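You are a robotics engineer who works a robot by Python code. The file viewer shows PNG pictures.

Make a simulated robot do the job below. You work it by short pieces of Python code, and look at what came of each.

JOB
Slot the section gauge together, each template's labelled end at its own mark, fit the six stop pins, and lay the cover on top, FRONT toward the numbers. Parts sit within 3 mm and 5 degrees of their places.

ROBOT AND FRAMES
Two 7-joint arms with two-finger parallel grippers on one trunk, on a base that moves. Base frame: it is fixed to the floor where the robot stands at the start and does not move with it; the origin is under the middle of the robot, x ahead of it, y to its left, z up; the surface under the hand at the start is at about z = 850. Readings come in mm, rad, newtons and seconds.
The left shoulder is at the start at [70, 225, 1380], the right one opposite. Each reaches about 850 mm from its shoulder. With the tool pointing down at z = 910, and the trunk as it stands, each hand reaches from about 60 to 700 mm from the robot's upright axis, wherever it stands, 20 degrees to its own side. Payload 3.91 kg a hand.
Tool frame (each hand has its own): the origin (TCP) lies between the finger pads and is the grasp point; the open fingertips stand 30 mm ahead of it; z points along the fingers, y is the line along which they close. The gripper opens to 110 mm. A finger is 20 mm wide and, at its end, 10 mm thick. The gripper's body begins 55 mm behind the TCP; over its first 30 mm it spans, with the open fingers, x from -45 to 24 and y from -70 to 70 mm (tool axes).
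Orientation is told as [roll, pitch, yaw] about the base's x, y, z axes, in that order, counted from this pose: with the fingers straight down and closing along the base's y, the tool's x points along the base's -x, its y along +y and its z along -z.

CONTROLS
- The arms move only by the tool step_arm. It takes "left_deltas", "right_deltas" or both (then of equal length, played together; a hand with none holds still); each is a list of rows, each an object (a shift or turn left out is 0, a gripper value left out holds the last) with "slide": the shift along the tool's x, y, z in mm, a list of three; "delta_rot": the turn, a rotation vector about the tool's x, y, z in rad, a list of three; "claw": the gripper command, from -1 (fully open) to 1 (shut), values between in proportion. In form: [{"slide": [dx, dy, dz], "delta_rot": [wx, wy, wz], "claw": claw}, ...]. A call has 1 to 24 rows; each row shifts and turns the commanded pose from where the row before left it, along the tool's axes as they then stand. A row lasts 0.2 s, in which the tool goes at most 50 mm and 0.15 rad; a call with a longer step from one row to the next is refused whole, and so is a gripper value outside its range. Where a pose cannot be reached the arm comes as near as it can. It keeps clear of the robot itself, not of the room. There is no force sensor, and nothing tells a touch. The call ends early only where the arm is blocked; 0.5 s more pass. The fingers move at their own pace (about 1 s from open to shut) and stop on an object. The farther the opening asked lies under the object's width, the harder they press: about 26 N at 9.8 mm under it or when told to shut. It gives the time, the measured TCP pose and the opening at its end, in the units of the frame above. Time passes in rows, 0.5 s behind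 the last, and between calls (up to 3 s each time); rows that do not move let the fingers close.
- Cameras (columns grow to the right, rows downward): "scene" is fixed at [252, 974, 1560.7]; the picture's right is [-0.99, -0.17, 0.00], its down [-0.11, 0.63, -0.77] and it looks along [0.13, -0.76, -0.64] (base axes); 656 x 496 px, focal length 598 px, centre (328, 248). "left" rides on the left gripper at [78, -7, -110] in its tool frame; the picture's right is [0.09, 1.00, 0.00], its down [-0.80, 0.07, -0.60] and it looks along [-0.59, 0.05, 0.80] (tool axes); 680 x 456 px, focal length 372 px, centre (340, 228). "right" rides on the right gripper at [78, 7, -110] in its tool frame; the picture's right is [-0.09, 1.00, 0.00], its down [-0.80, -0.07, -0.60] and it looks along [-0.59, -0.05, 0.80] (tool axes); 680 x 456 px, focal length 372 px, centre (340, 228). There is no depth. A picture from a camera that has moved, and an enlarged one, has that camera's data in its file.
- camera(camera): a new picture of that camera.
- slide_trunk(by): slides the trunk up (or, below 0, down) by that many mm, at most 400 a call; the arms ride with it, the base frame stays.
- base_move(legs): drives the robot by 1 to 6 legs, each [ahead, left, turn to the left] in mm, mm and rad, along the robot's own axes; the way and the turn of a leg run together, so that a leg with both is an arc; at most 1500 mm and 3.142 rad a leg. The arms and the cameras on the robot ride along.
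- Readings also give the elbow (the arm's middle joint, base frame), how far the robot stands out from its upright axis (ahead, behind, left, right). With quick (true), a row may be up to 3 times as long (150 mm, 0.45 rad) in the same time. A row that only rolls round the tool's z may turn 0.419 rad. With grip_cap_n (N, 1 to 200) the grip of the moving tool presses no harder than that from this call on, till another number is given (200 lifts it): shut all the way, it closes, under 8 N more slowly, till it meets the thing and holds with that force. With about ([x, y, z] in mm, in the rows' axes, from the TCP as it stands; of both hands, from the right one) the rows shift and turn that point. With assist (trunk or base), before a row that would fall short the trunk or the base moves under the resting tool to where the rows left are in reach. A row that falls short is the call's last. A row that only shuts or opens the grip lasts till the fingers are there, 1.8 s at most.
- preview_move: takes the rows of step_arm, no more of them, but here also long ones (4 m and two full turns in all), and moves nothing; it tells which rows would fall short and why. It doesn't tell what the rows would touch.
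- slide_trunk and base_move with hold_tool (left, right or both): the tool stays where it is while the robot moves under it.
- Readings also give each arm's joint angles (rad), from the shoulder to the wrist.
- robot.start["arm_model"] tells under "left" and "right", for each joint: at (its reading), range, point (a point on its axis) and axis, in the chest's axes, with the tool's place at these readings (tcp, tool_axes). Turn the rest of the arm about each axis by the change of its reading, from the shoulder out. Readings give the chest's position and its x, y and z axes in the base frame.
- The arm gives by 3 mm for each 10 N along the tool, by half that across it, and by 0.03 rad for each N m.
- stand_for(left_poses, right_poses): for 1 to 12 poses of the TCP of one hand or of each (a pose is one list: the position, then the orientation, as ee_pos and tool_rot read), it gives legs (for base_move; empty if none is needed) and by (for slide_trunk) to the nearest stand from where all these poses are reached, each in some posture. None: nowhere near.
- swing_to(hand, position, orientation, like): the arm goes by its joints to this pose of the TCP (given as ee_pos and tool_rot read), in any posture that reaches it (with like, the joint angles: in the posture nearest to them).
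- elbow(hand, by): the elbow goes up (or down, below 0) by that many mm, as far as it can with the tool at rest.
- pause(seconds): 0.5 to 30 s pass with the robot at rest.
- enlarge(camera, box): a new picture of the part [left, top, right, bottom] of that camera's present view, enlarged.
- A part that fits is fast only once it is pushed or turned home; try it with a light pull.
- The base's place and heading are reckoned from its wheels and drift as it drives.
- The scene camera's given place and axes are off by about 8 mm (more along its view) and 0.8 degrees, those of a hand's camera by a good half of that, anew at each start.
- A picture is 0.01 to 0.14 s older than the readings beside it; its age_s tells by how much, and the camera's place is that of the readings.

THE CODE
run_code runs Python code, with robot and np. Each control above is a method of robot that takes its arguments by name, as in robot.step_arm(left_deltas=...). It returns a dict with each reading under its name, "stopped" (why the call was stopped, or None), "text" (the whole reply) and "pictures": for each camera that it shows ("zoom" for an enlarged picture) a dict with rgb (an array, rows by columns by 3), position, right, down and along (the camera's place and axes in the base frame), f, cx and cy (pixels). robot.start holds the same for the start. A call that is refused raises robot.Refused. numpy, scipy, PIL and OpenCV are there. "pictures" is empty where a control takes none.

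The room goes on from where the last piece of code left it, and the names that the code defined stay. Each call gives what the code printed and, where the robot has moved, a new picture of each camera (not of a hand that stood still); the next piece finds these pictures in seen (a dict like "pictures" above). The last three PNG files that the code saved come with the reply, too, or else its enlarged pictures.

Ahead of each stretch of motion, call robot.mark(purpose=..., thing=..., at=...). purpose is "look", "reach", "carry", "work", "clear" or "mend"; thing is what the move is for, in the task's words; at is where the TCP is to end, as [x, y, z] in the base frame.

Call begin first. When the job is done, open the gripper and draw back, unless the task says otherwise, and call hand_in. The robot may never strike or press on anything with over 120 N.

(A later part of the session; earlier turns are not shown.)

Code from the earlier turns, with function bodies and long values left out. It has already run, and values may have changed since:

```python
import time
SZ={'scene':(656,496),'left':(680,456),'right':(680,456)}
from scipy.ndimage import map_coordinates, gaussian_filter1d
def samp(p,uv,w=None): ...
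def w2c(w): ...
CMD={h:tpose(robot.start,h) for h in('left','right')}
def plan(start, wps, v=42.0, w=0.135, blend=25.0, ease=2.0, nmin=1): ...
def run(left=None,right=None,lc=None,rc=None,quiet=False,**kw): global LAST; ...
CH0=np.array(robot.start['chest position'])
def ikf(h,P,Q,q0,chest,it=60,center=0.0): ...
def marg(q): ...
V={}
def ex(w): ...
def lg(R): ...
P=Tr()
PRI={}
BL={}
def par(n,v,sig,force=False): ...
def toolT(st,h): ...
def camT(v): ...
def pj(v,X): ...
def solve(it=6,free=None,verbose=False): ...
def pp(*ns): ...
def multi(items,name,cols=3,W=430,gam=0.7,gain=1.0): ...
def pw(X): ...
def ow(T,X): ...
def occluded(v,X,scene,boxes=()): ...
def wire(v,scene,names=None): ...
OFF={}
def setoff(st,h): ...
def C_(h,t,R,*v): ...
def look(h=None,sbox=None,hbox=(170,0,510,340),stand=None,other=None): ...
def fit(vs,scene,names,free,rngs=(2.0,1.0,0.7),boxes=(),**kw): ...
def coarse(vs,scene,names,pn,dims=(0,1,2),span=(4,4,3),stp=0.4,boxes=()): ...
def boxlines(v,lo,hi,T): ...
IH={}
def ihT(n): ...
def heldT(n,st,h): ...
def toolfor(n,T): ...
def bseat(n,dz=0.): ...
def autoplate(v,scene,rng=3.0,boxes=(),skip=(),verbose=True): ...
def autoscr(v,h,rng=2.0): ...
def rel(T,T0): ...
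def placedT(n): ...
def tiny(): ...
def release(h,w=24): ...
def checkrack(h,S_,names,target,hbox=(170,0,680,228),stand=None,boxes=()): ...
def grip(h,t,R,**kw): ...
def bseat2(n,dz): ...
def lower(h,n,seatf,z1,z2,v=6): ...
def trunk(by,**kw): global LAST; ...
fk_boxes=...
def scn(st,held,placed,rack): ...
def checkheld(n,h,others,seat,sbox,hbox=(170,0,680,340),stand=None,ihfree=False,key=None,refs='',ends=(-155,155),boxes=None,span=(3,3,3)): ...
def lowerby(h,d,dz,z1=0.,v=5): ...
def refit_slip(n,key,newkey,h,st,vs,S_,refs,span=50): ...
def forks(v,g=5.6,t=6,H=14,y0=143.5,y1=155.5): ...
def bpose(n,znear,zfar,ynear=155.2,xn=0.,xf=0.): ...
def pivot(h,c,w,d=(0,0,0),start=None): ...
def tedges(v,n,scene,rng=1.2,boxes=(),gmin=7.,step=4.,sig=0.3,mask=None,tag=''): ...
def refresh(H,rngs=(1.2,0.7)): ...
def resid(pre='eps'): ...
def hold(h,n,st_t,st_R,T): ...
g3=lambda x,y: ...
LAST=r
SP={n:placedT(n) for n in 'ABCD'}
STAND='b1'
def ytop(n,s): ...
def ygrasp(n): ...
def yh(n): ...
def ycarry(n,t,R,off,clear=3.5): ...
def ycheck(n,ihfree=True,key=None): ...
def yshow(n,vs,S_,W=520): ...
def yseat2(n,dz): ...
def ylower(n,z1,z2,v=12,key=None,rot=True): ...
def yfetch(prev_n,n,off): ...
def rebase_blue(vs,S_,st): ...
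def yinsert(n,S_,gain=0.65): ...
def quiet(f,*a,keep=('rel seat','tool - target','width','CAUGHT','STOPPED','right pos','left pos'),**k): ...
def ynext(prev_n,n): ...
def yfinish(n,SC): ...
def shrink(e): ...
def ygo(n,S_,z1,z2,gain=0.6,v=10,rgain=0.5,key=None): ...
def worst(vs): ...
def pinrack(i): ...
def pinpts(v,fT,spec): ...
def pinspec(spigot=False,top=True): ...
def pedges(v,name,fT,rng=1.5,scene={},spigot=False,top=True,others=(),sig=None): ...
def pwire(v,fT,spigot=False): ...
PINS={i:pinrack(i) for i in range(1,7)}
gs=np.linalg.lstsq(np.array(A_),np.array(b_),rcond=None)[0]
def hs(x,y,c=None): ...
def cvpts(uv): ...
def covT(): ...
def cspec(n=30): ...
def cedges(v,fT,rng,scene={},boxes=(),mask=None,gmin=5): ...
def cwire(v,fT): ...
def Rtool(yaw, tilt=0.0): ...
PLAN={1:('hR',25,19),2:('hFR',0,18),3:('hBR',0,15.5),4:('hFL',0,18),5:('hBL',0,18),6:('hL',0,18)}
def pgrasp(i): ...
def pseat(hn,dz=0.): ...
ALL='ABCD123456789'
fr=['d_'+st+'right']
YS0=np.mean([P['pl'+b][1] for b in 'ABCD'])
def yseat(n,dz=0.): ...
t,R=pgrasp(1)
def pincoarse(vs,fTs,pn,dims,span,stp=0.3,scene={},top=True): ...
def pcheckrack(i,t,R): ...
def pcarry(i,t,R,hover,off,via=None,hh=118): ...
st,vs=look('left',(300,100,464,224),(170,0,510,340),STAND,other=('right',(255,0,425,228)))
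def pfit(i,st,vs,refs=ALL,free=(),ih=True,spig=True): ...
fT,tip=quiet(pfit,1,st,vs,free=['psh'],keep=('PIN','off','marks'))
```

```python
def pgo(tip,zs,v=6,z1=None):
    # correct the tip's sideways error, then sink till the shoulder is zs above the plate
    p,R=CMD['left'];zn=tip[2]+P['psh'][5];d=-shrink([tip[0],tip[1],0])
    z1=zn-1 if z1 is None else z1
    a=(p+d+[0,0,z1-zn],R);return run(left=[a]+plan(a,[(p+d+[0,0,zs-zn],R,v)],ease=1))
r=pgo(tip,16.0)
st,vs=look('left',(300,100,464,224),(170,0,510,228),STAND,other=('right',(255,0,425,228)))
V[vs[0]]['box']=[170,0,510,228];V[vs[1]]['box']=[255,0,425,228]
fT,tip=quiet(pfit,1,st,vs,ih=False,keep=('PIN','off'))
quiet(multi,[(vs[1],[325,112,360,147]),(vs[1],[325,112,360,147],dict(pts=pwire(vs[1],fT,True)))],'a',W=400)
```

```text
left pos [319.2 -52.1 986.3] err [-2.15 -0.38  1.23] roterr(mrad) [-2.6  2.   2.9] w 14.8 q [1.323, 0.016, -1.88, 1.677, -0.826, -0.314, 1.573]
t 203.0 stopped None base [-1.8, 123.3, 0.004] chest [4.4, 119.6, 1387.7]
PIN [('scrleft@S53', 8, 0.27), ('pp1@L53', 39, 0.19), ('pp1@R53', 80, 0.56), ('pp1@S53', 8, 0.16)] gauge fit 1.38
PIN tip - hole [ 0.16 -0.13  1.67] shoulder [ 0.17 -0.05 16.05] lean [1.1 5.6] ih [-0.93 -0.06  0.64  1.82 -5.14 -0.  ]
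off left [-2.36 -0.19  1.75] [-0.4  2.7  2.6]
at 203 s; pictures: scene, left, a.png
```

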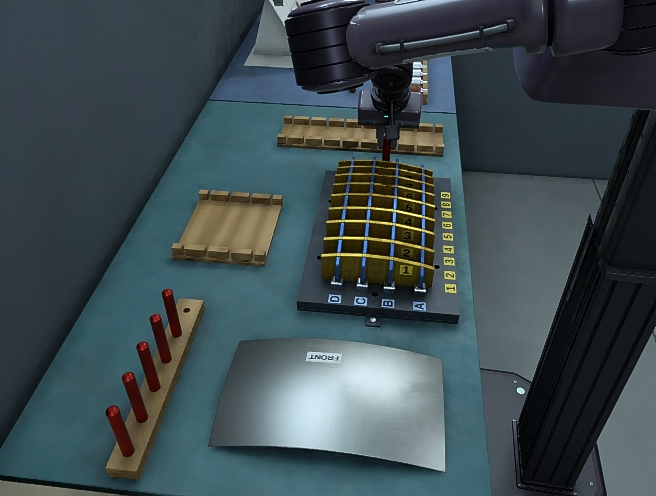

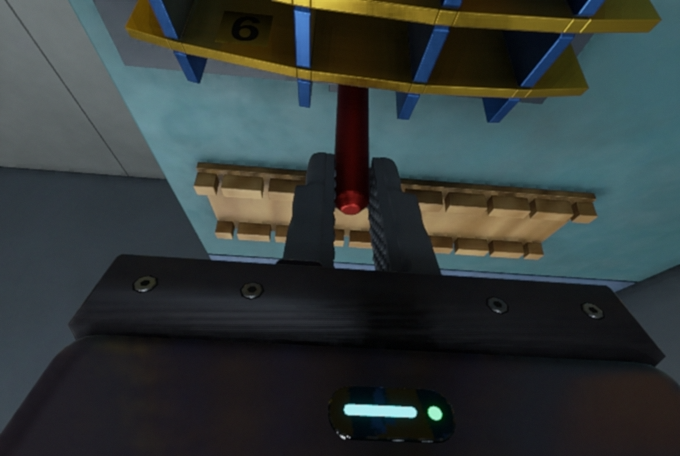

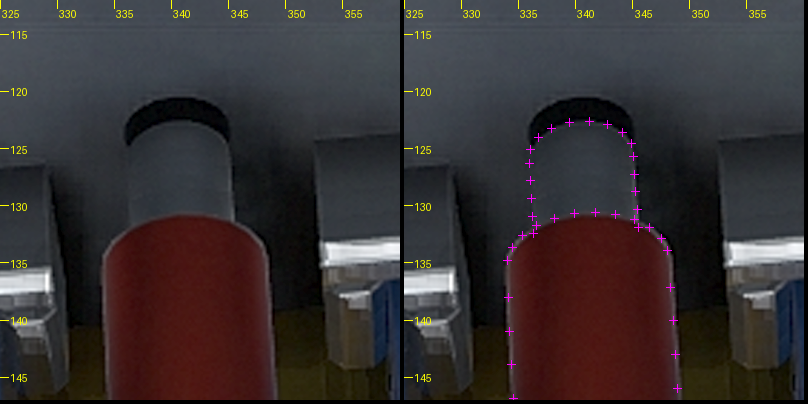

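```python
p_,R_=CMD['left']
r=run(left=plan(CMD['left'],[(p_+[0,0,-18.5],R_,4)],ease=1))
st,vs=look('left',(300,100,464,224),(170,0,510,228),STAND,other=('right',(255,0,425,228)))
V[vs[0]]['box']=[170,0,510,228];V[vs[1]]['box']=[255,0,425,228]
fT,tip=quiet(pfit,1,st,vs,ih=False,spig=False,keep=('PIN','off'))
quiet(multi,[(vs[1],[320,105,365,150]),(vs[1],[300,105,390,205],dict(pts=pwire(vs[1],fT)[::2]))],'a',W=400)
```

```text
left pos [320.5 -51.6 971.4] err [-0.85  0.12  4.83] roterr(mrad) [-3.9  6.4  1.7] w 14.8 q [1.311, 0.005, -1.918, 1.644, -0.78, -0.307, 1.552]
t 204.4 stopped None base [-1.8, 123.3, 0.004] chest [3.2, 120.1, 1386.2]
PIN [('plate@R54', 4, 0.27), ('scrleft@S54', 8, 0.34), ('pp1@L54', 30, 0.31), ('pp1@R54', 66, 0.55)] gauge fit 1.19
PIN tip - hole [ -0.12   0.12 -14.45] shoulder [-0.07  0.23 -0.07] lean [3.5 7.4] ih [-0.93 -0.06  0.64  1.82 -5.14 -0.  ]
off left [-2.35  0.27  4.12] [-2.2  5.1  2. ]
at 204 s; pictures: scene, left, a.png
```

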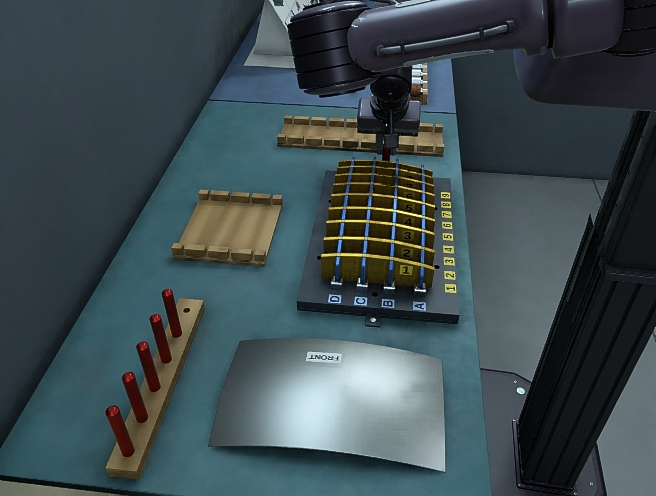

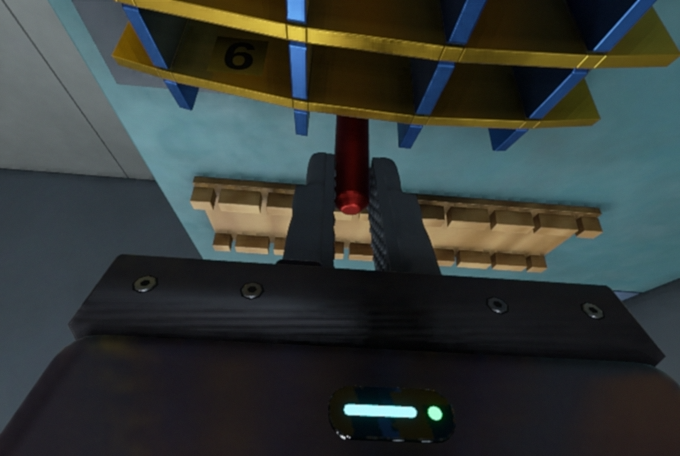

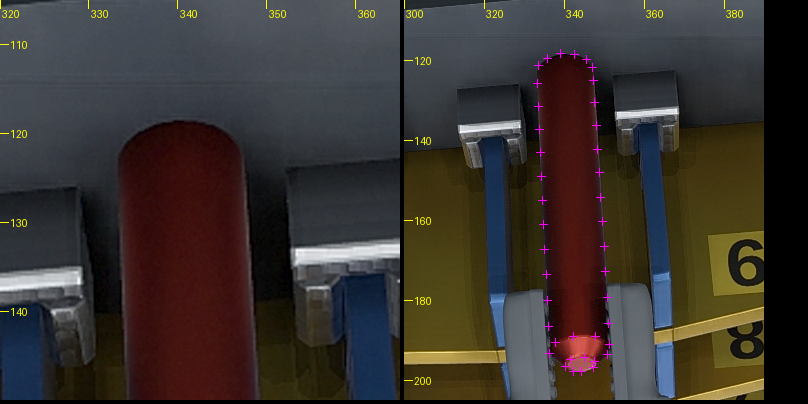

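```python
def pfetch(i,off):
    p0,R_=CMD['left']
    robot.mark(purpose='clear',thing='stop pin %d'%(i-1),at=[float(p0[0]),float(p0[1]),float(p0[2]+42)])
    c=(p0+[0,0,2.0],R_);run(left=[c,c],lc=[w2c(34)]*2,quiet=True)
    OFF['left']=off;t,R=pgrasp(i)
    robot.mark(purpose='reach',thing='stop pin %d'%i,at=[float(x) for x in t])
    r=run(left=plan(CMD['left'],[(p0+[0,0,48],R_,25),C_('left',t+[0,0,42],R),C_('left',t,R,18)],blend=14))
    if np.abs(np.array(r['left_ee_pos'])-t).max()>5: raise Exception('off')
    st,vs=pcheckrack(i,t,R);return t,R,st,vs
def plook(i,rbox=None):
    c=pj('S0',pseat(PLAN[i][0],70)[0])[0];x0=float(np.clip(c[0]-82,0,492));y0=float(np.clip(c[1]-80,0,372))
    st,vs=look('left',(x0,y0,x0+164,y0+124),(170,0,510,340),STAND,other=('right',rbox) if rbox else None)
    V[vs[0]]['box']=[170,0,510,340];V[vs[-1]]['box']=[x0,y0,x0+164,y0+124]
    if rbox: V[vs[1]]['box']=list(rbox)
    return st,vs
def pshow(i,vs,fT,W=400):
    it=[]
    for v in vs:
        c=pj(v,ow(fT(),[0,0,10]))[0];h_={'L':55,'R':30,'S':22}[v[0]]
        it.append((v,[c[0]-h_,c[1]-h_,c[0]+h_,c[1]+h_],dict(pts=pwire(v,fT,True)[::2],grid=False)))
    quiet(multi,it,'a',W=W)
offK=(np.array([-1.5,-0.3,-0.2]),ex([-0.002,0.001,0.001]));offH=(np.array([-2.4,-0.4,1.3]),ex([0,0.003,0.002]))
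K=('PIN','off left','tool - target','width','left pos','STOPPED','pincoarse')
t,R,st,vs=quiet(pfetch,2,offK,keep=K)
quiet(pcarry,2,t,R,18,offH,via=[(465,270,114)],hh=114,keep=K)
st,vs=plook(2,(340,100,510,328))
fT,tip=quiet(pfit,2,st,vs,keep=K);pshow(2,vs,fT)
```

```text
left pos [588.4 404.2 974.5] err [-2.64  0.84  0.73] roterr(mrad) [-5.9 -1.2 -2.6] w 33.7 q [1.559, 0.511, -2.159, 1.047, -1.03, 0.274, 0.663]
pincoarse d_s55left [ 0.3 -0.3 -0.3] score 0.74 mean 0.38
tool - target [ 0.58 -0.06 -0.07] [-2.3 -0.8 -4.2]
off left [-0.92 -0.36 -0.27] [-4.3  0.2 -3.2]
width 14.5
left pos [213.4  13.2 993.4] err [-2.49  1.16  2.06] roterr(mrad) [ 1.   3.  -1.6] w 14.5 q [1.525, -0.307, -1.986, 1.819, -1.189, -0.145, 2.154]
pincoarse ihp2 [-0.5  0.5  7. ] score 0.75 mean 0.67
PIN [('plate@R56', 4, 0.2), ('scrleft@S56', 8, 0.54), ('plate@L56', 4, 0.55), ('pp2@L56', 58, 0.83), ('pp2@R56', 58, 0.26), ('pp2@S56', 57, 0.28)] gauge fit 0.89
PIN tip - hole [ 0.35 -0.19  4.45] shoulder [ 0.21 -0.19 18.83] lean [-9.8  0.1] ih [-0.71  0.85  0.79 -9.26  0.36  0.  ]
off left [-3.05  0.17  2.92] [-0.9  2.4 -2.1]
at 215 s; pictures: scene, left, a.png
```

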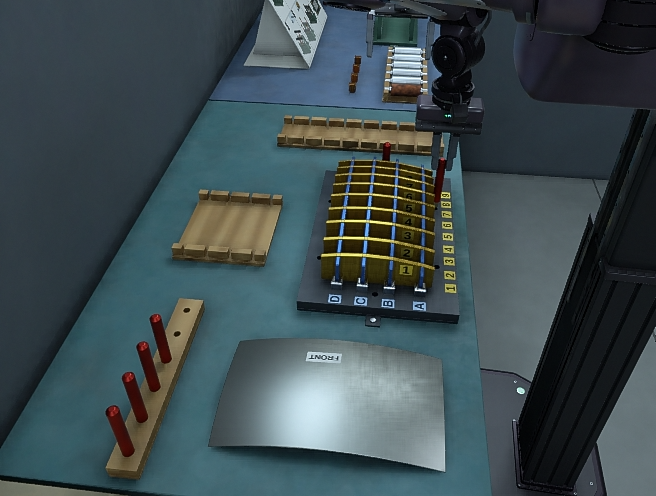

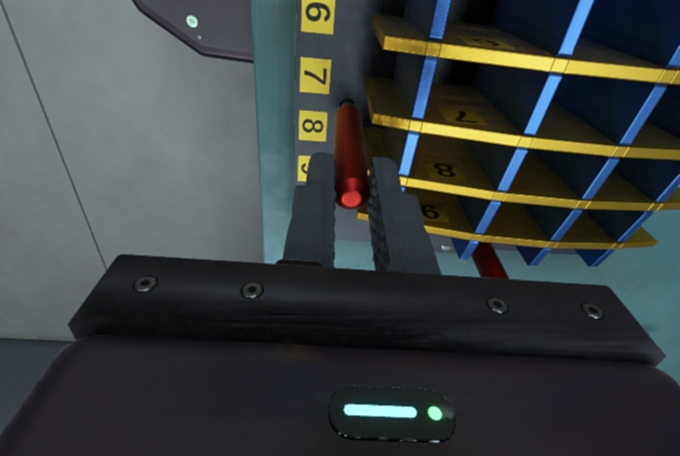

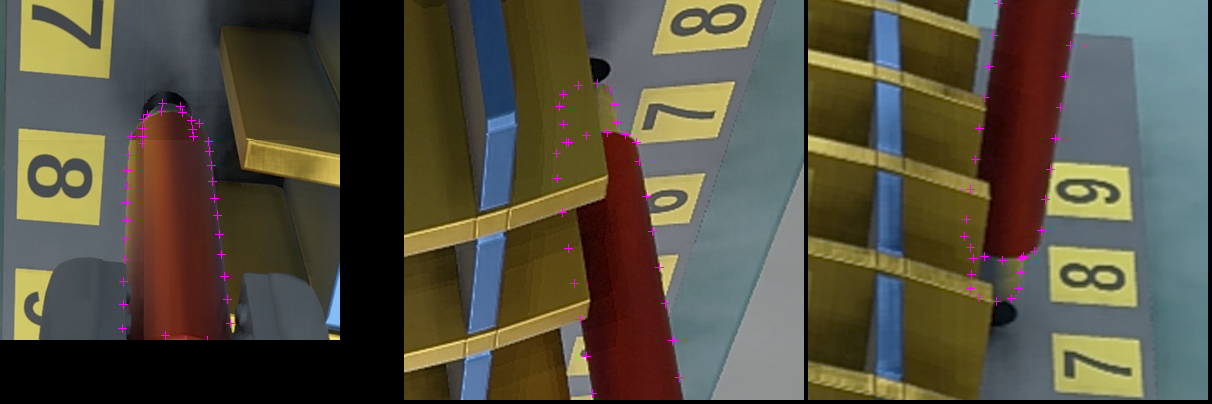

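```python
def pinsert(i,tip,rbox=None):
    r=pgo(tip,-2.3,v=4,z1=16.)
    e=np.array(r['left_ee_pos'])-CMD['left'][0]-OFF['left'][0]
    st,vs=plook(i,rbox)
    fT,tip=pfit(i,st,vs,ih=False,spig=False);pshow(i,vs,fT,300)
    z=(fT()[0]-pseat(PLAN[i][0])[0])[2]
    return e[2]<5 and z<0.8,st,vs,fT
ok,st,vs,fT=quiet(pinsert,2,tip,(340,100,510,214),keep=K);print(ok)
```

```text
left pos [213.6  13.  975.3] err [-2.06  0.84  5.09] roterr(mrad) [ 2.1  1.1 -1.6] w 14.5 q [1.429, -0.298, -2.004, 1.763, -1.211, -0.211, 2.098]
PIN [('plate@R57', 4, 0.27), ('scrleft@S57', 8, 0.14), ('plate@L57', 2, 0.45), ('pp2@L57', 55, 0.91), ('pp2@R57', 47, 0.12), ('pp2@S57', 47, 0.17)] gauge fit 0.91
PIN tip - hole [  0.17  -0.23 -14.42] shoulder [ 0.   -0.25 -0.04] lean [-11.7  -1.9] ih [-0.71  0.85  0.79 -9.26  0.36  0.  ]
off left [-3.22 -0.22  5.19] [ 1.1  0.5 -3.1]
True
at 217 s; pictures: scene, left, a.png
```

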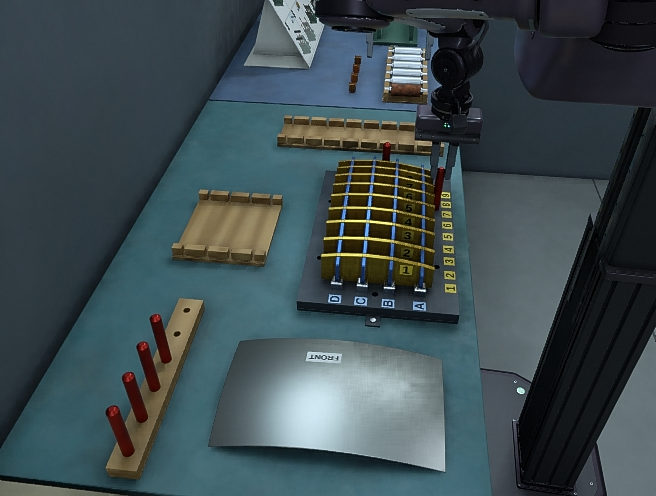

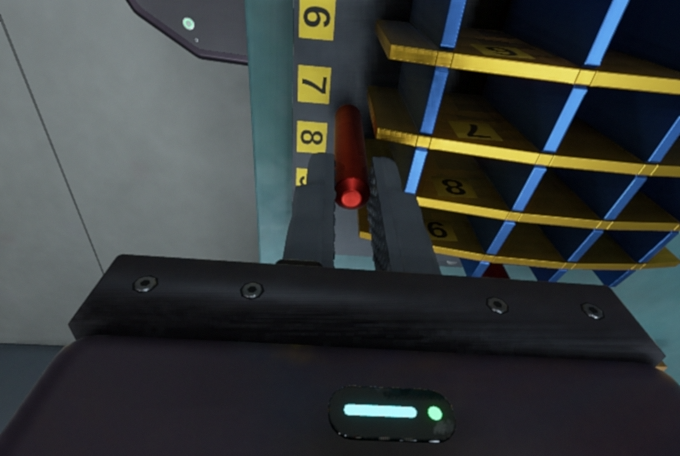

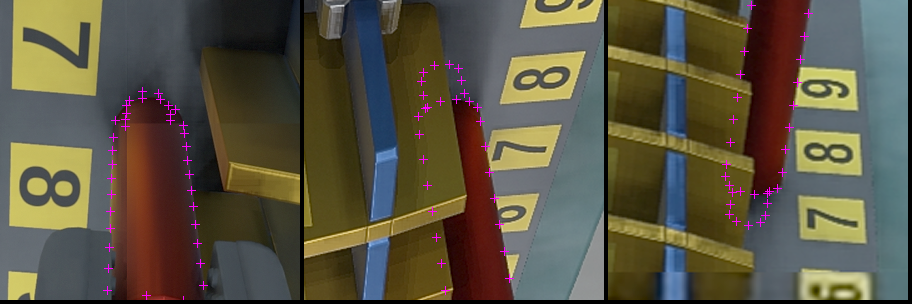

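```python
def plook(i,rbox=None):
    c=pj('S0',pseat(PLAN[i][0],50)[0])[0];x0=float(np.clip(c[0]-82,0,492));y0=float(np.clip(c[1]-80,0,372))
    st,vs=look('left',(x0,y0,x0+164,y0+124),(85,0,595,260),STAND,other=('right',rbox) if rbox else None)
    V[vs[0]]['box']=[85,0,595,340];V[vs[-1]]['box']=[x0,y0,x0+164,y0+124]
    if rbox: V[vs[1]]['box']=list(rbox)
    return st,vs
offK=(np.array([-1.1,-0.3,-0.2]),ex([-0.003,0.001,0.0]));offH=(np.array([-2.4,-0.2,1.6]),ex([0,0.003,0.001]))
t,R,st,vs=quiet(pfetch,3,offK,keep=K)
quiet(pcarry,3,t,R,18,offH,via=[(462,60,48)],hh=40,keep=K)
st,vs=plook(3,(190,130,360,244))
fT,tip=quiet(pfit,3,st,vs,keep=K);pshow(3,vs,fT)
```

```text
left pos [586.4 452.8 975. ] err [-1.5  -0.58 -1.27] roterr(mrad) [-3.2  4.   1.4] w 33.8 q [1.559, 0.586, -2.173, 1.021, -1.028, 0.295, 0.571]
pincoarse d_s58left [-0.3  0.6  1.2] score 0.75 mean 0.39
tool - target [-0.55 -0.55 -0.62] [0.9 3.2 0.1]
off left [-1.65 -0.85 -0.82] [-2.1  4.2  0.1]
width 14.8
left pos [417.7  23.3 996.3] err [-1.05  0.39  2.76] roterr(mrad) [-4.   2.8  3.4] w 14.8 q [1.506, -0.136, -1.937, 1.323, -1.201, 0.023, 1.527]
pincoarse ihp3 [0.5 0.5 8. ] score 0.70 mean 0.64
PIN [('scrleft@S59', 8, 0.92), ('pp3@L59', 60, 0.29), ('pp3@R59', 54, 0.14), ('pp3@S59', 60, 0.43)] gauge fit 0.76
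PIN tip - hole [ 1.84 -0.74  4.03] shoulder [ 1.74 -0.66 18.41] lean [-7.3  5.7] ih [-0.25  0.84  0.35 -8.58 -2.32 -0.  ]
off left [-1.26 -0.24  2.35] [-3.8  4.4  2. ]
at 227 s; pictures: scene, left, a.png
```

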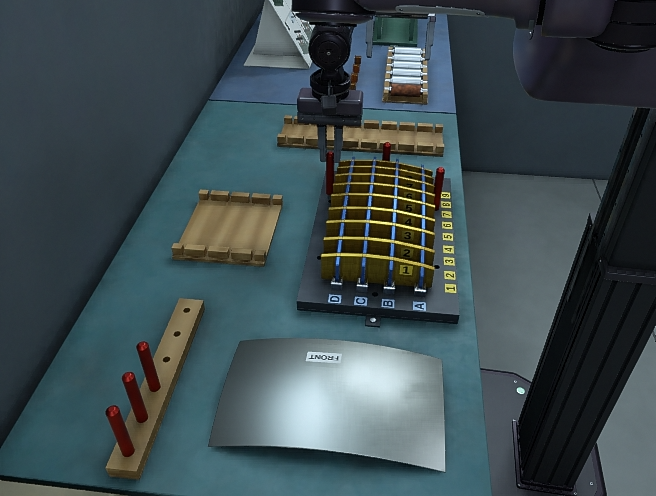

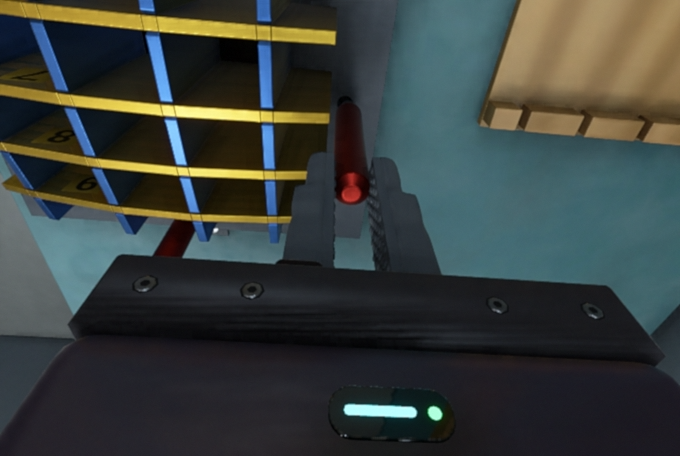

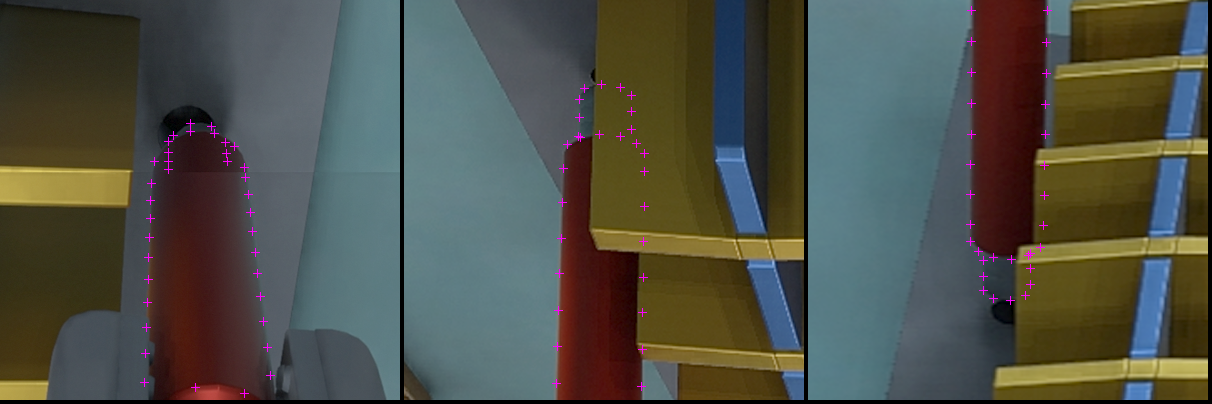

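```python
def pplace(i,tip,rbox=None):
    if np.hypot(*tip[:2])>1.2:
        r=pgo(tip,15.8,z1=17.)
        st,vs=plook(i,rbox);fT,tip=pfit(i,st,vs,ih=False)
        if np.hypot(*tip[:2])>1.2: pshow(i,vs,fT);raise Exception('still off')
    return pinsert(i,tip,rbox)
def pgo(tip,zs,v=6,z1=None):
    p,R=CMD['left'];zn=tip[2]+P['psh'][5];d=-shrink([tip[0],tip[1],0])
    z1=min(z1,zn-0.3)
    a=(p+d+[0,0,z1-zn],R)
    if z1-zs<2: return run(left=[(p+d+[0,0,zs-zn],R)])
    return run(left=[a]+plan(a,[(p+d+[0,0,zs-zn],R,v)],ease=1))
ok,st,vs,fT=quiet(pplace,3,tip,(190,130,360,244),keep=K);print(ok)
```

```text
left pos [416.8  23.7 992.9] err [-0.56  0.31  1.97] roterr(mrad) [-4.   2.8  3.4] w 14.8 q [1.501, -0.136, -1.941, 1.325, -1.197, 0.017, 1.527]
PIN [('scrleft@S60', 8, 0.43), ('pp3@L60', 59, 0.44), ('pp3@R60', 53, 0.13), ('pp3@S60', 57, 0.47)] gauge fit 0.8
PIN tip - hole [-0.13 -0.57  1.29] shoulder [-0.24 -0.48 15.67] lean [-7.7  6.1] ih [-0.25  0.84  0.35 -8.58 -2.32 -0.  ]
off left [-1.89 -0.5   2.23] [-4.3  4.   1.9]
left pos [416.4  23.9 977.4] err [-1.04  0.14  4.44] roterr(mrad) [-3.8 -0.2  5.4] w 14.8 q [1.47, -0.148, -1.963, 1.292, -1.175, 0.0, 1.513]
PIN [('scrleft@S61', 8, 0.94), ('pp3@L61', 46, 0.62), ('pp3@R61', 45, 0.18), ('pp3@S61', 45, 0.46)] gauge fit 1.0
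PIN tip - hole [  0.07  -0.01 -14.45] shoulder [-0.09  0.06 -0.07] lean [-11.5   4.8] ih [-0.25  0.84  0.35 -8.58 -2.32 -0.  ]
off left [-2.24 -0.46  4.46] [-3.   0.2  2.7]
True
at 229 s; pictures: scene, left, a.png
```

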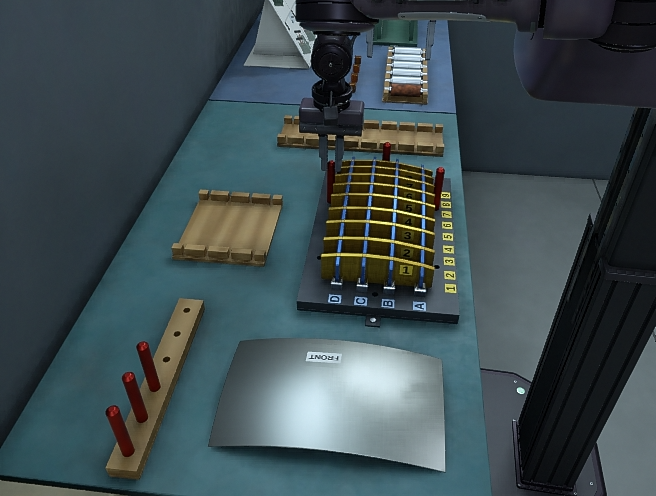

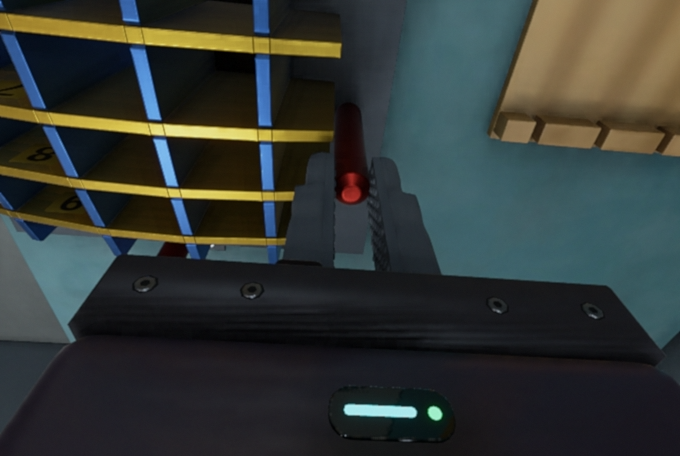

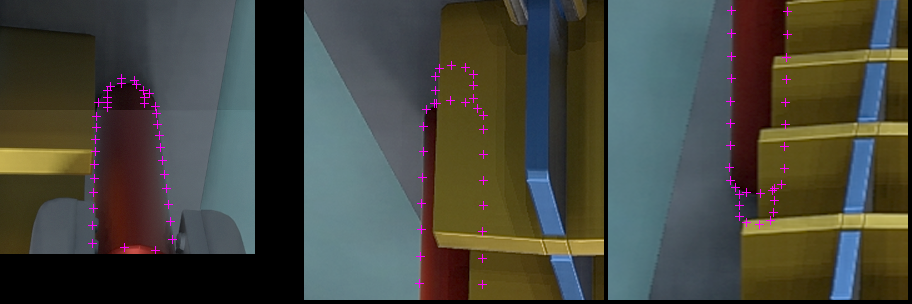

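```python
K=('PIN tip','tool - target','width','STOPPED')
offK=(np.array([-1.3,-0.5,-0.4]),ex([-0.003,0.002,0.0]));offH=(np.array([-2.0,-0.2,2.0]),ex([-0.001,0.003,0.001]))
def pcarry_prior(i):
    key='ihp%d'%i;m=np.array([0,0.8,0.4,-8,0,0.]);P[key][:]=m;PRI[key][0][:]=m
t,R,st,vs=quiet(pfetch,4,offK,keep=K)
quiet(pcarry,4,t,R,18,offH,via=[(400,345,100)],hh=100,keep=K);pcarry_prior(4)
st,vs=plook(4)
fT,tip=quiet(pfit,4,st,vs,keep=K+('PIN','off left'));pshow(4,vs,fT)
```

```text
tool - target [-1.09  0.64 -1.2 ] [-0.4  0.5 -0.5]
width 14.8
PIN [('scrleft@S63', 8, 0.73), ('plate@L63', 4, 1.32), ('pp4@L63', 59, 0.74), ('pp4@S63', 77, 0.23)] gauge fit 1.18
PIN tip - hole [-1.72 -0.83  1.73] shoulder [-1.62 -0.81 16.11] lean [6.9 1.7] ih [-0.68 -0.57  0.48  7.35  0.77 -0.  ]
off left [-3.04 -0.08  0.59] [-3.1  2.5 -4.9]
at 239 s; pictures: scene, left, a.png
```

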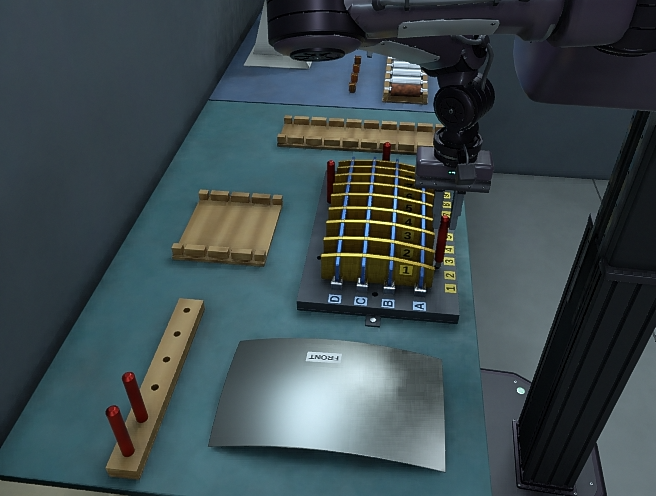

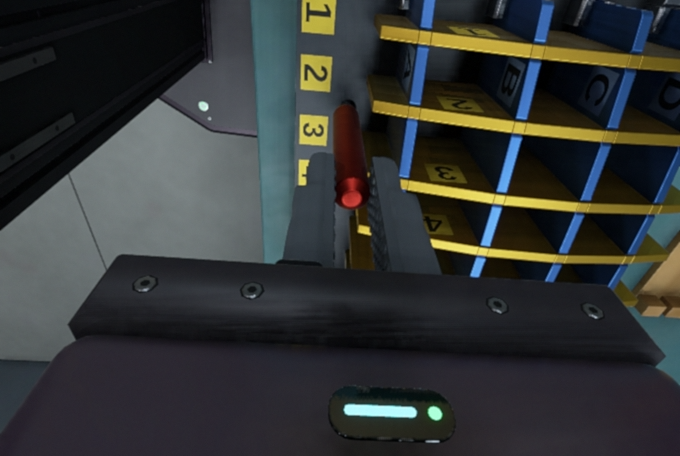

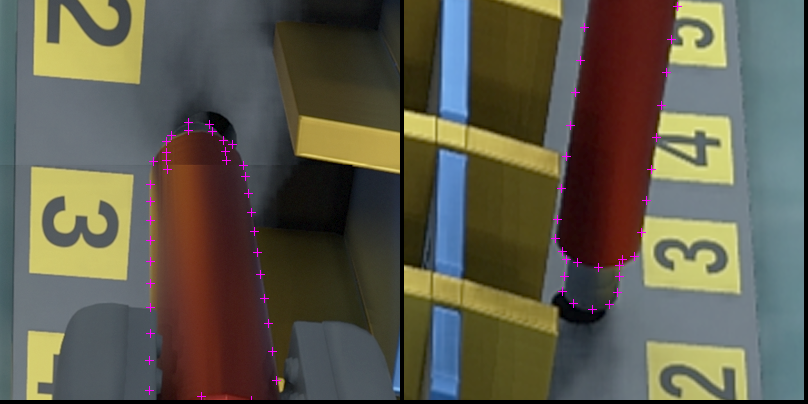

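```python
ok,st,vs,fT=quiet(pplace,4,tip,keep=K);print(ok)
if ok:
    offK=(np.array([-1.8,-0.2,-0.8]),ex([-0.003,0.002,0.0]));offH=(np.array([-2.2,-0.2,0.8]),ex([-0.002,0.003,0.0]))
    t,R,st,vs=quiet(pfetch,5,offK,keep=K)
    quiet(pcarry,5,t,R,18.5,offH,via=[(452,230,48)],hh=40,keep=K)
    st,vs=plook(5)
    fT,tip=quiet(pfit,5,st,vs,keep=K+('PIN','off left'));pshow(5,vs,fT)
```

```text
PIN tip - hole [ 0.14 -0.67  1.4 ] shoulder [ 0.24 -0.67 15.78] lean [6.9 0.5] ih [-0.68 -0.57  0.48  7.35  0.77 -0.  ]
PIN tip - hole [ -0.3    0.32 -14.  ] shoulder [-0.25  0.34  0.38] lean [3.8 1.5] ih [-0.68 -0.57  0.48  7.35  0.77 -0.  ]
True
tool - target [ 3.11  0.28 -0.53] [-0.1  0.6 -0.6]
width 14.7
PIN [('scrleft@S67', 8, 0.89), ('pp5@L67', 55, 0.28), ('pp5@S67', 67, 0.47)] gauge fit 1.13
PIN tip - hole [-0.   -0.06  3.38] shoulder [-0.16 -0.06 17.76] lean [-10.8   0.5] ih [  0.47   0.97   0.81 -10.33  -0.74  -0.  ]
off left [-3.25 -0.73  0.87] [-2.3  2.6 -0.2]
at 251 s; pictures: scene, left, a.png
```

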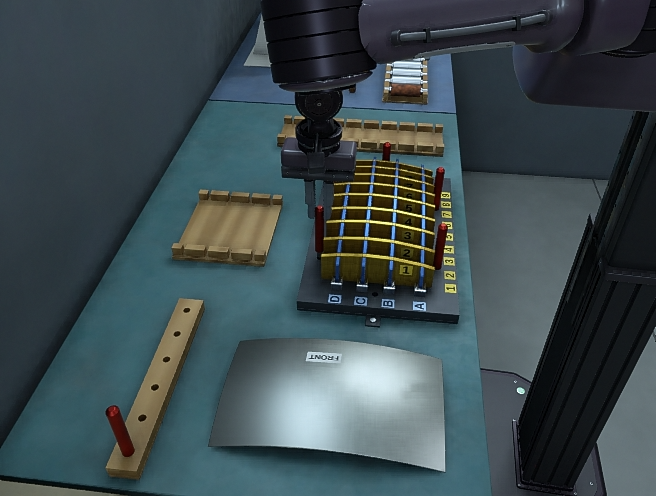

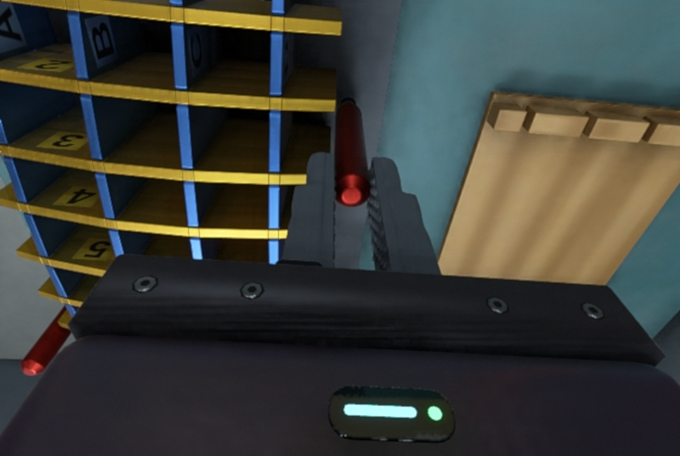

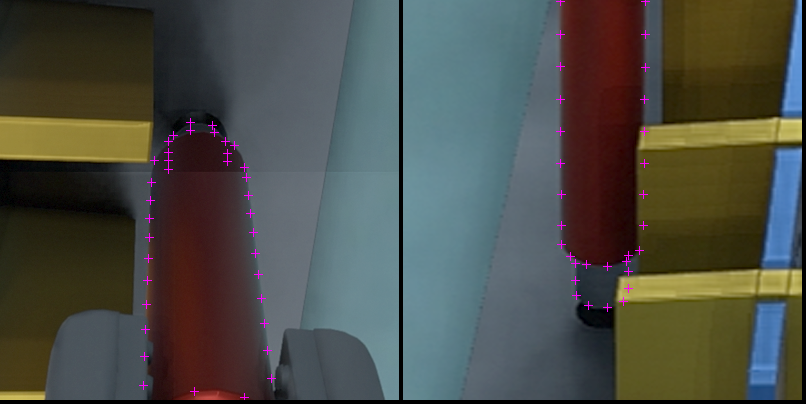

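```python
ok,st,vs,fT=quiet(pplace,5,tip,keep=K);print(ok)
if ok:
    offK=(np.array([-0.8,-0.2,-0.8]),ex([-0.003,0.002,0.0]));offH=(np.array([-2.8,-0.4,0.8]),ex([-0.002,0.003,0.0]))
    t,R,st,vs=quiet(pfetch,6,offK,keep=K)
    quiet(pcarry,6,t,R,18.5,offH,via=[(325,320,48)],hh=42,keep=K)
    st,vs=plook(6)
    fT,tip=quiet(pfit,6,st,vs,keep=K+('PIN','off left'));pshow(6,vs,fT)
```

```text
PIN tip - hole [  0.09   0.04 -14.29] shoulder [-0.08  0.01  0.09] lean [-11.6  -2.4] ih [  0.47   0.97   0.81 -10.33  -0.74  -0.  ]
True
tool - target [ 0.28 -0.5  -0.79] [2.  3.6 0.2]
width 14.7
PIN [('scrleft@S70', 8, 0.28), ('plate@L70', 12, 0.21), ('pp6@L70', 63, 0.88), ('pp6@S70', 76, 1.06)] gauge fit 0.78
PIN tip - hole [ 1.25 -0.17  3.79] shoulder [ 1.34 -0.09 18.17] lean [6.2 5.3] ih [ 0.86 -0.37  0.02  5.6  -2.79  0.  ]
off left [-0.86 -1.09  0.49] [-4.2  3.7 -0.9]
at 263 s; pictures: scene, left, a.png
```

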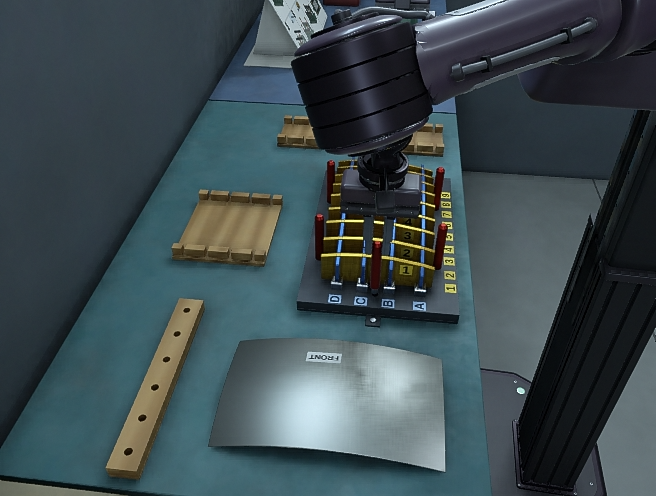

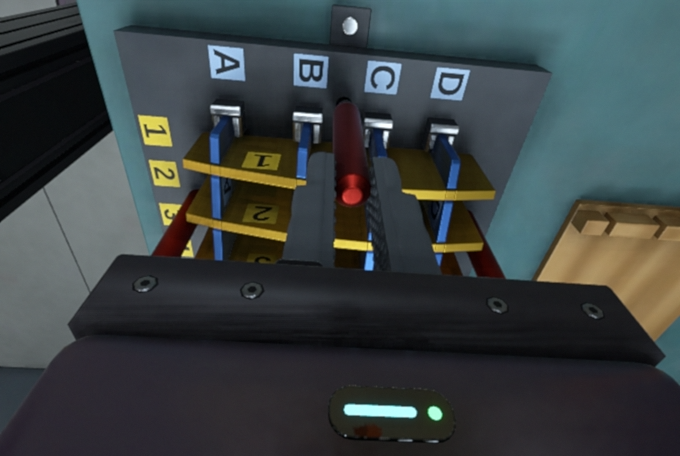

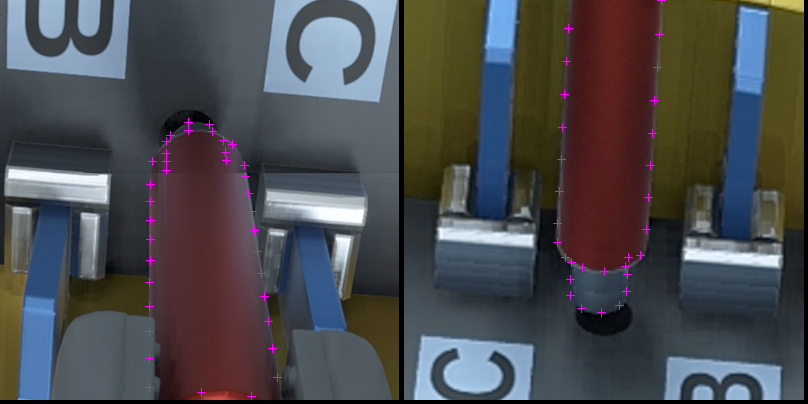

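```python
ok,st,vs,fT=quiet(pplace,6,tip,keep=K);print(ok,LAST['left_joint angles'],LAST['chest position'],LAST['right_joint angles'])
```

```text
PIN tip - hole [-0.32  0.56  2.29] shoulder [-0.22  0.62 16.67] lean [6.8 4.3] ih [ 0.86 -0.37  0.02  5.6  -2.79  0.  ]
PIN tip - hole [ -0.03  -0.2  -13.97] shoulder [ 0.02 -0.13  0.41] lean [3.4 4.6] ih [ 0.86 -0.37  0.02  5.6  -2.79  0.  ]
True [1.435, 0.724, -2.023, 2.171, -1.161, -0.387, 1.438] [3.0, 122.0, 1387.3] [1.768, 1.737, -1.97, 1.89, -1.332, 0.426, 0.108]
at 265 s; pictures: scene, left, a.png
```

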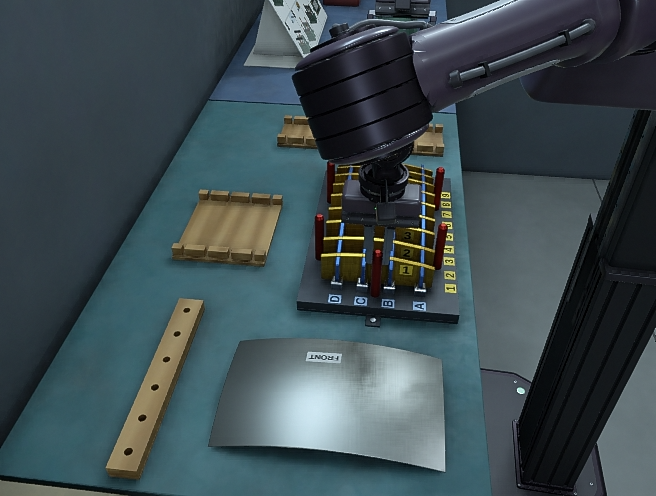

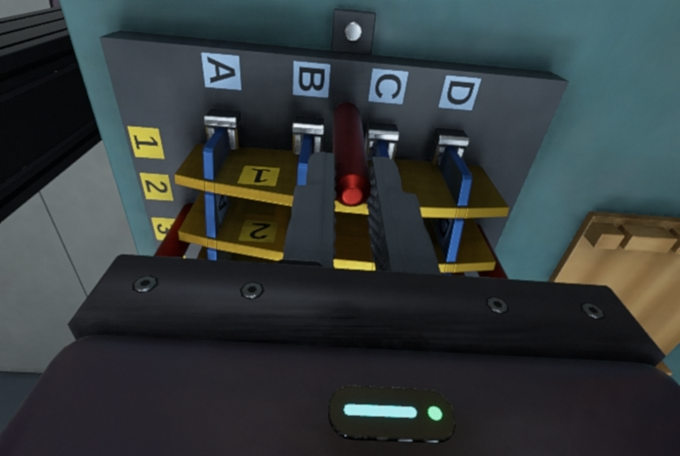

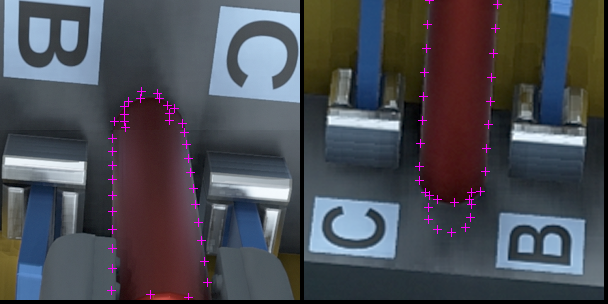

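```python
PLT=(pw([0,0,0])[0],ex([0,0,P['plate'][3]*1e-3]))
def Rside(az,alpha,side=1):
    # tool points along azimuth az (deg), pitched down by alpha; closing axis in the vertical plane
    a,al=np.radians(az),np.radians(alpha);z=np.array([np.cos(a)*np.cos(al),np.sin(a)*np.cos(al),-np.sin(al)])
    up=np.array([np.cos(a)*np.sin(al),np.sin(a)*np.sin(al),np.cos(al)]);y=side*up;return np.stack([np.cross(y,z),y,z],1)
def torob(Pw,Rw,base):
    Q=ex([0,0,-base[2]]);return Q@(np.array(Pw)-[base[0],base[1],0]),Q@Rw
SEEDS=[[1.6,0.7,-2.0,1.5,-0.3,-1.5,0],[1.6,0.7,-2.0,1.5,-0.3,1.5,0],[2.2,0.3,-2.4,1.2,0,1.5,0],[2.2,0.3,-2.4,1.2,0,-1.5,0],[2.5,0.5,-2.4,1.5,-0.3,1.7,2],[2.5,0.5,-2.4,1.5,-0.3,1.7,-2],[1.0,0.3,-1.0,1.0,-1,1.5,1],[1.8,-0.2,2.4,1.2,0.3,1.6,0]]
def best(Pw,Rw,base,dz,seeds=SEEDS):
    p,R=torob(Pw,Rw,base);b=(-1,None)
    for s in seeds:
        q,e=ikf('left',p,R,s,CH0+[0,0,dz],it=70,center=0.3)
        if e<1 and marg(q).min()>b[0]: b=(marg(q).min(),q)
    return b
azP=180+np.degrees(P['plate'][3]*1e-3);azK=azP+90
edgeP=ow(PLT,[92,18,hs(92,18,gs)])[0];edgeK=ow(covT(),[92,18,hs(92,18)])[0]+[0,0,1.5];print(edgeP,edgeK)
def tcp_for(edge,R,side,w=26,dep=22): return edge-R[:,2]*(30-dep)+side*R[:,1]*w/2
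t0=time.time()
for base in([0,123,0],[0,40,0],[0,123,-0.35],[0,200,-0.7]):
  for al in(10,20,30,40):
    s='base %s alpha %d: '%(base,al)
    for dz in(-80,-200):
        R=Rside(azP,al,1);m,q=best(tcp_for(edgeP,R,1),R,base,dz,SEEDS[:6:1][2:5]);R=Rside(azK,al,1);m2,q2=best(tcp_for(edgeK,R,1),R,base,dz,SEEDS[2:5])
        s+=' | dz %d place %.2f pick %.2f'%(dz,m,m2)
    print(s,q)
print(time.time()-t0);tiny()
```

```text
[401.17 125.12 944.18] [316.03 559.02 873.49]
base [0, 123, 0] alpha 10:  | dz -80 place -1.00 pick 0.32 | dz -200 place -1.00 pick 0.35 None
base [0, 123, 0] alpha 20:  | dz -80 place 0.02 pick 0.53 | dz -200 place 0.06 pick 0.54 [ 1.65  0.08 -2.37  1.08  0.6   1.94 -0.25]
base [0, 123, 0] alpha 30:  | dz -80 place 0.05 pick 0.54 | dz -200 place 0.12 pick 0.17 [ 1.68  0.07 -2.43  1.1   1.05  1.89  0.13]
base [0, 123, 0] alpha 40:  | dz -80 place 0.03 pick 0.59 | dz -200 place 0.11 pick 0.34 [ 2.02 -0.12 -2.46  1.31 -0.84  1.53 -1.69]
base [0, 40, 0] alpha 10:  | dz -80 place -1.00 pick -1.00 | dz -200 place -1.00 pick 0.10 None
base [0, 40, 0] alpha 20:  | dz -80 place -1.00 pick 0.23 | dz -200 place 0.02 pick 0.29 [ 1.72  0.24 -2.48  1.21  0.73  1.98 -0.24]
base [0, 40, 0] alpha 30:  | dz -80 place -1.00 pick 0.27 | dz -200 place 0.03 pick 0.47 [ 1.72  0.25 -2.48  1.23  1.19  1.98  0.19]
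base [0, 40, 0] alpha 40:  | dz -80 place 0.02 pick 0.34 | dz -200 place 0.02 pick 0.66 [ 2.05 -0.02 -2.54  1.38 -1.18  1.49 -2.13]
base [0, 123, -0.35] alpha 10:  | dz -80 place 0.05 pick 0.18 | dz -200 place 0.05 pick 0.26 [ 1.54  0.63 -2.28  1.37  0.89  1.96  0.12]
base [0, 123, -0.35] alpha 20:  | dz -80 place -1.00 pick -1.00 | dz -200 place -1.00 pick 0.44 None
base [0, 123, -0.35] alpha 30:  | dz -80 place 0.14 pick 0.04 | dz -200 place 0.10 pick 0.48 [ 1.99  0.38 -2.47  1.53 -1.16  1.46 -1.9 ]
base [0, 123, -0.35] alpha 40:  | dz -80 place 0.25 pick 0.46 | dz -200 place 0.23 pick 0.39 [ 1.99  0.52 -2.29  1.64 -1.23  1.2  -1.8 ]
base [0, 200, -0.7] alpha 10:  | dz -80 place -1.00 pick -1.00 | dz -200 place -1.00 pick 0.10 None
base [0, 200, -0.7] alpha 20:  | dz -80 place 0.22 pick -1.00 | dz -200 place 0.15 pick 0.18 [ 1.93  0.79 -2.41  1.61 -1.24  1.45 -1.84]
base [0, 200, -0.7] alpha 30:  | dz -80 place 0.25 pick -1.00 | dz -200 place 0.18 pick 0.11 [ 1.92  0.91 -2.25  1.71 -1.29  1.21 -1.72]
base [0, 200, -0.7] alpha 40:  | dz -80 place 0.26 pick 0.13 | dz -200 place 0.18 pick 0.19 [ 1.95  0.98 -2.15  1.82 -1.29  1.01 -1.59]
9.155798435211182
at 265 s; pictures: a.png
```

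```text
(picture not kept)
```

```python
def Rpinch(az,alpha,theta=0,side=1):
    R=Rside(az,alpha,side);return R@ex([0,side*np.radians(theta),0])
print(Rpinch(azP,25,12)[:,2],Rpinch(azK,25,12)[:,2])
SE=[[1.65,0.1,-2.3,1.1,0.8,1.8,0],[2.0,0.4,-2.3,1.5,-1.1,1.4,-1.8],[1.5,0.7,-2.0,1.3,0.3,1.8,-0.5],[1.2,0.6,-1.5,1.3,-1.2,1.3,-1.5]]
res=[];t0=time.time()
for by in(123,220,300):
  for hd in(0,-0.3,-0.6):
    for dz in(-100,-200):
      s='y %d hd %.1f dz %d:'%(by,hd,dz)
      for th in(0,12):
        for al in(10,22,34):
            R=Rpinch(azP,al,th);m,q=best(tcp_for(edgeP,R,1),R,[0,by,hd],dz,SE)
            R=Rpinch(azK,max(al,22),th);m2,q2=best(tcp_for(edgeK,R,1),R,[0,by,hd],dz,SE)
            s+=' %5.2f/%5.2f%s'%(m,m2,'' if q is None else 'a' if q[4]>-0.3 else 'b');res.append((by,hd,dz,th,al,m,q,m2,q2))
        s+=' |'
      print(s)
print(time.time()-t0)
```

```text
[-0.87 -0.26 -0.41] [ 0.26 -0.87 -0.41]
y 123 hd 0.0 dz -100: -1.00/ 0.50  0.05/ 0.50a  0.05/ 0.49a |  0.08/ 0.72a  0.16/ 0.72a  0.20/ 0.91b |
y 123 hd 0.0 dz -200: -1.00/ 0.58  0.12/ 0.58a  0.10/ 0.43a |  0.14/ 0.74a  0.20/ 0.74a  0.26/ 0.70b |
y 123 hd -0.3 dz -100:  0.05/-1.00a  0.09/-1.00a  0.20/ 0.62b |  0.16/-1.00a  0.20/-1.00b  0.31/ 0.41b |
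y 123 hd -0.3 dz -200:  0.05/ 0.49a  0.09/ 0.49a  0.16/ 0.49b |  0.19/ 0.43a  0.22/ 0.43b  0.29/ 0.50b |
y 123 hd -0.6 dz -100:  0.06/-1.00a  0.11/-1.00b  0.17/ 0.04b |  0.07/-1.00b  0.23/-1.00b  0.24/ 0.14b |
y 123 hd -0.6 dz -200:  0.02/ 0.25a  0.03/ 0.25b  0.10/ 0.26b |  0.02/ 0.21b  0.13/ 0.21b  0.13/ 0.10b |
y 220 hd 0.0 dz -100: -1.00/ 0.89  0.04/ 0.89a  0.06/ 0.81a |  0.03/ 0.84a  0.18/ 0.84a  0.20/ 0.69b |
y 220 hd 0.0 dz -200: -1.00/ 0.72  0.09/ 0.72a  0.16/ 0.61a |  0.15/ 0.59a  0.29/ 0.59a  0.30/ 0.48b |
y 220 hd -0.3 dz -100:  0.12/ 0.67a  0.17/ 0.67a  0.21/ 0.73b |  0.25/ 0.35a  0.31/ 0.35b  0.39/ 0.71b |
y 220 hd -0.3 dz -200:  0.18/ 0.52a  0.20/ 0.52a  0.25/ 0.40b |  0.35/ 0.56b  0.42/ 0.56b  0.40/ 0.43b |
y 220 hd -0.6 dz -100:  0.17/ 0.02a  0.22/ 0.02b  0.28/ 0.18b |  0.35/ 0.08b  0.37/ 0.08b  0.36/ 0.10b |
y 220 hd -0.6 dz -200:  0.19/ 0.24a  0.21/ 0.24b  0.26/ 0.39b |  0.43/ 0.11b  0.34/ 0.11b  0.33/ 0.20b |
y 300 hd 0.0 dz -100: -1.00/ 0.76 -1.00/ 0.76 -1.00/ 0.62 | -1.00/ 0.65 -1.00/ 0.65  0.03/ 0.52a |
y 300 hd 0.0 dz -200: -1.00/ 0.50 -1.00/ 0.50 -1.00/ 0.40 |  0.03/ 0.39a  0.13/ 0.39a  0.15/ 0.28a |
y 300 hd -0.3 dz -100:  0.02/ 0.71a  0.20/ 0.71a  0.14/ 0.54b |  0.29/ 0.66a  0.32/ 0.66b  0.47/ 0.49b |
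y 300 hd -0.3 dz -200:  0.12/ 0.44a  0.25/ 0.44a  0.24/ 0.32b |  0.36/ 0.39a  0.46/ 0.39b  0.52/ 0.25b |
y 300 hd -0.6 dz -100:  0.26/ 0.10a  0.24/ 0.10b  0.35/ 0.50b |  0.45/ 0.02b  0.49/ 0.02b  0.42/ 0.22b |
y 300 hd -0.6 dz -200:  0.29/ 0.34b  0.30/ 0.34b  0.35/ 0.40b |  0.53/ 0.18b  0.45/ 0.18b  0.42/ 0.35b |
30.049480199813843
at 265 s; pictures: none, as the robot has not moved
```

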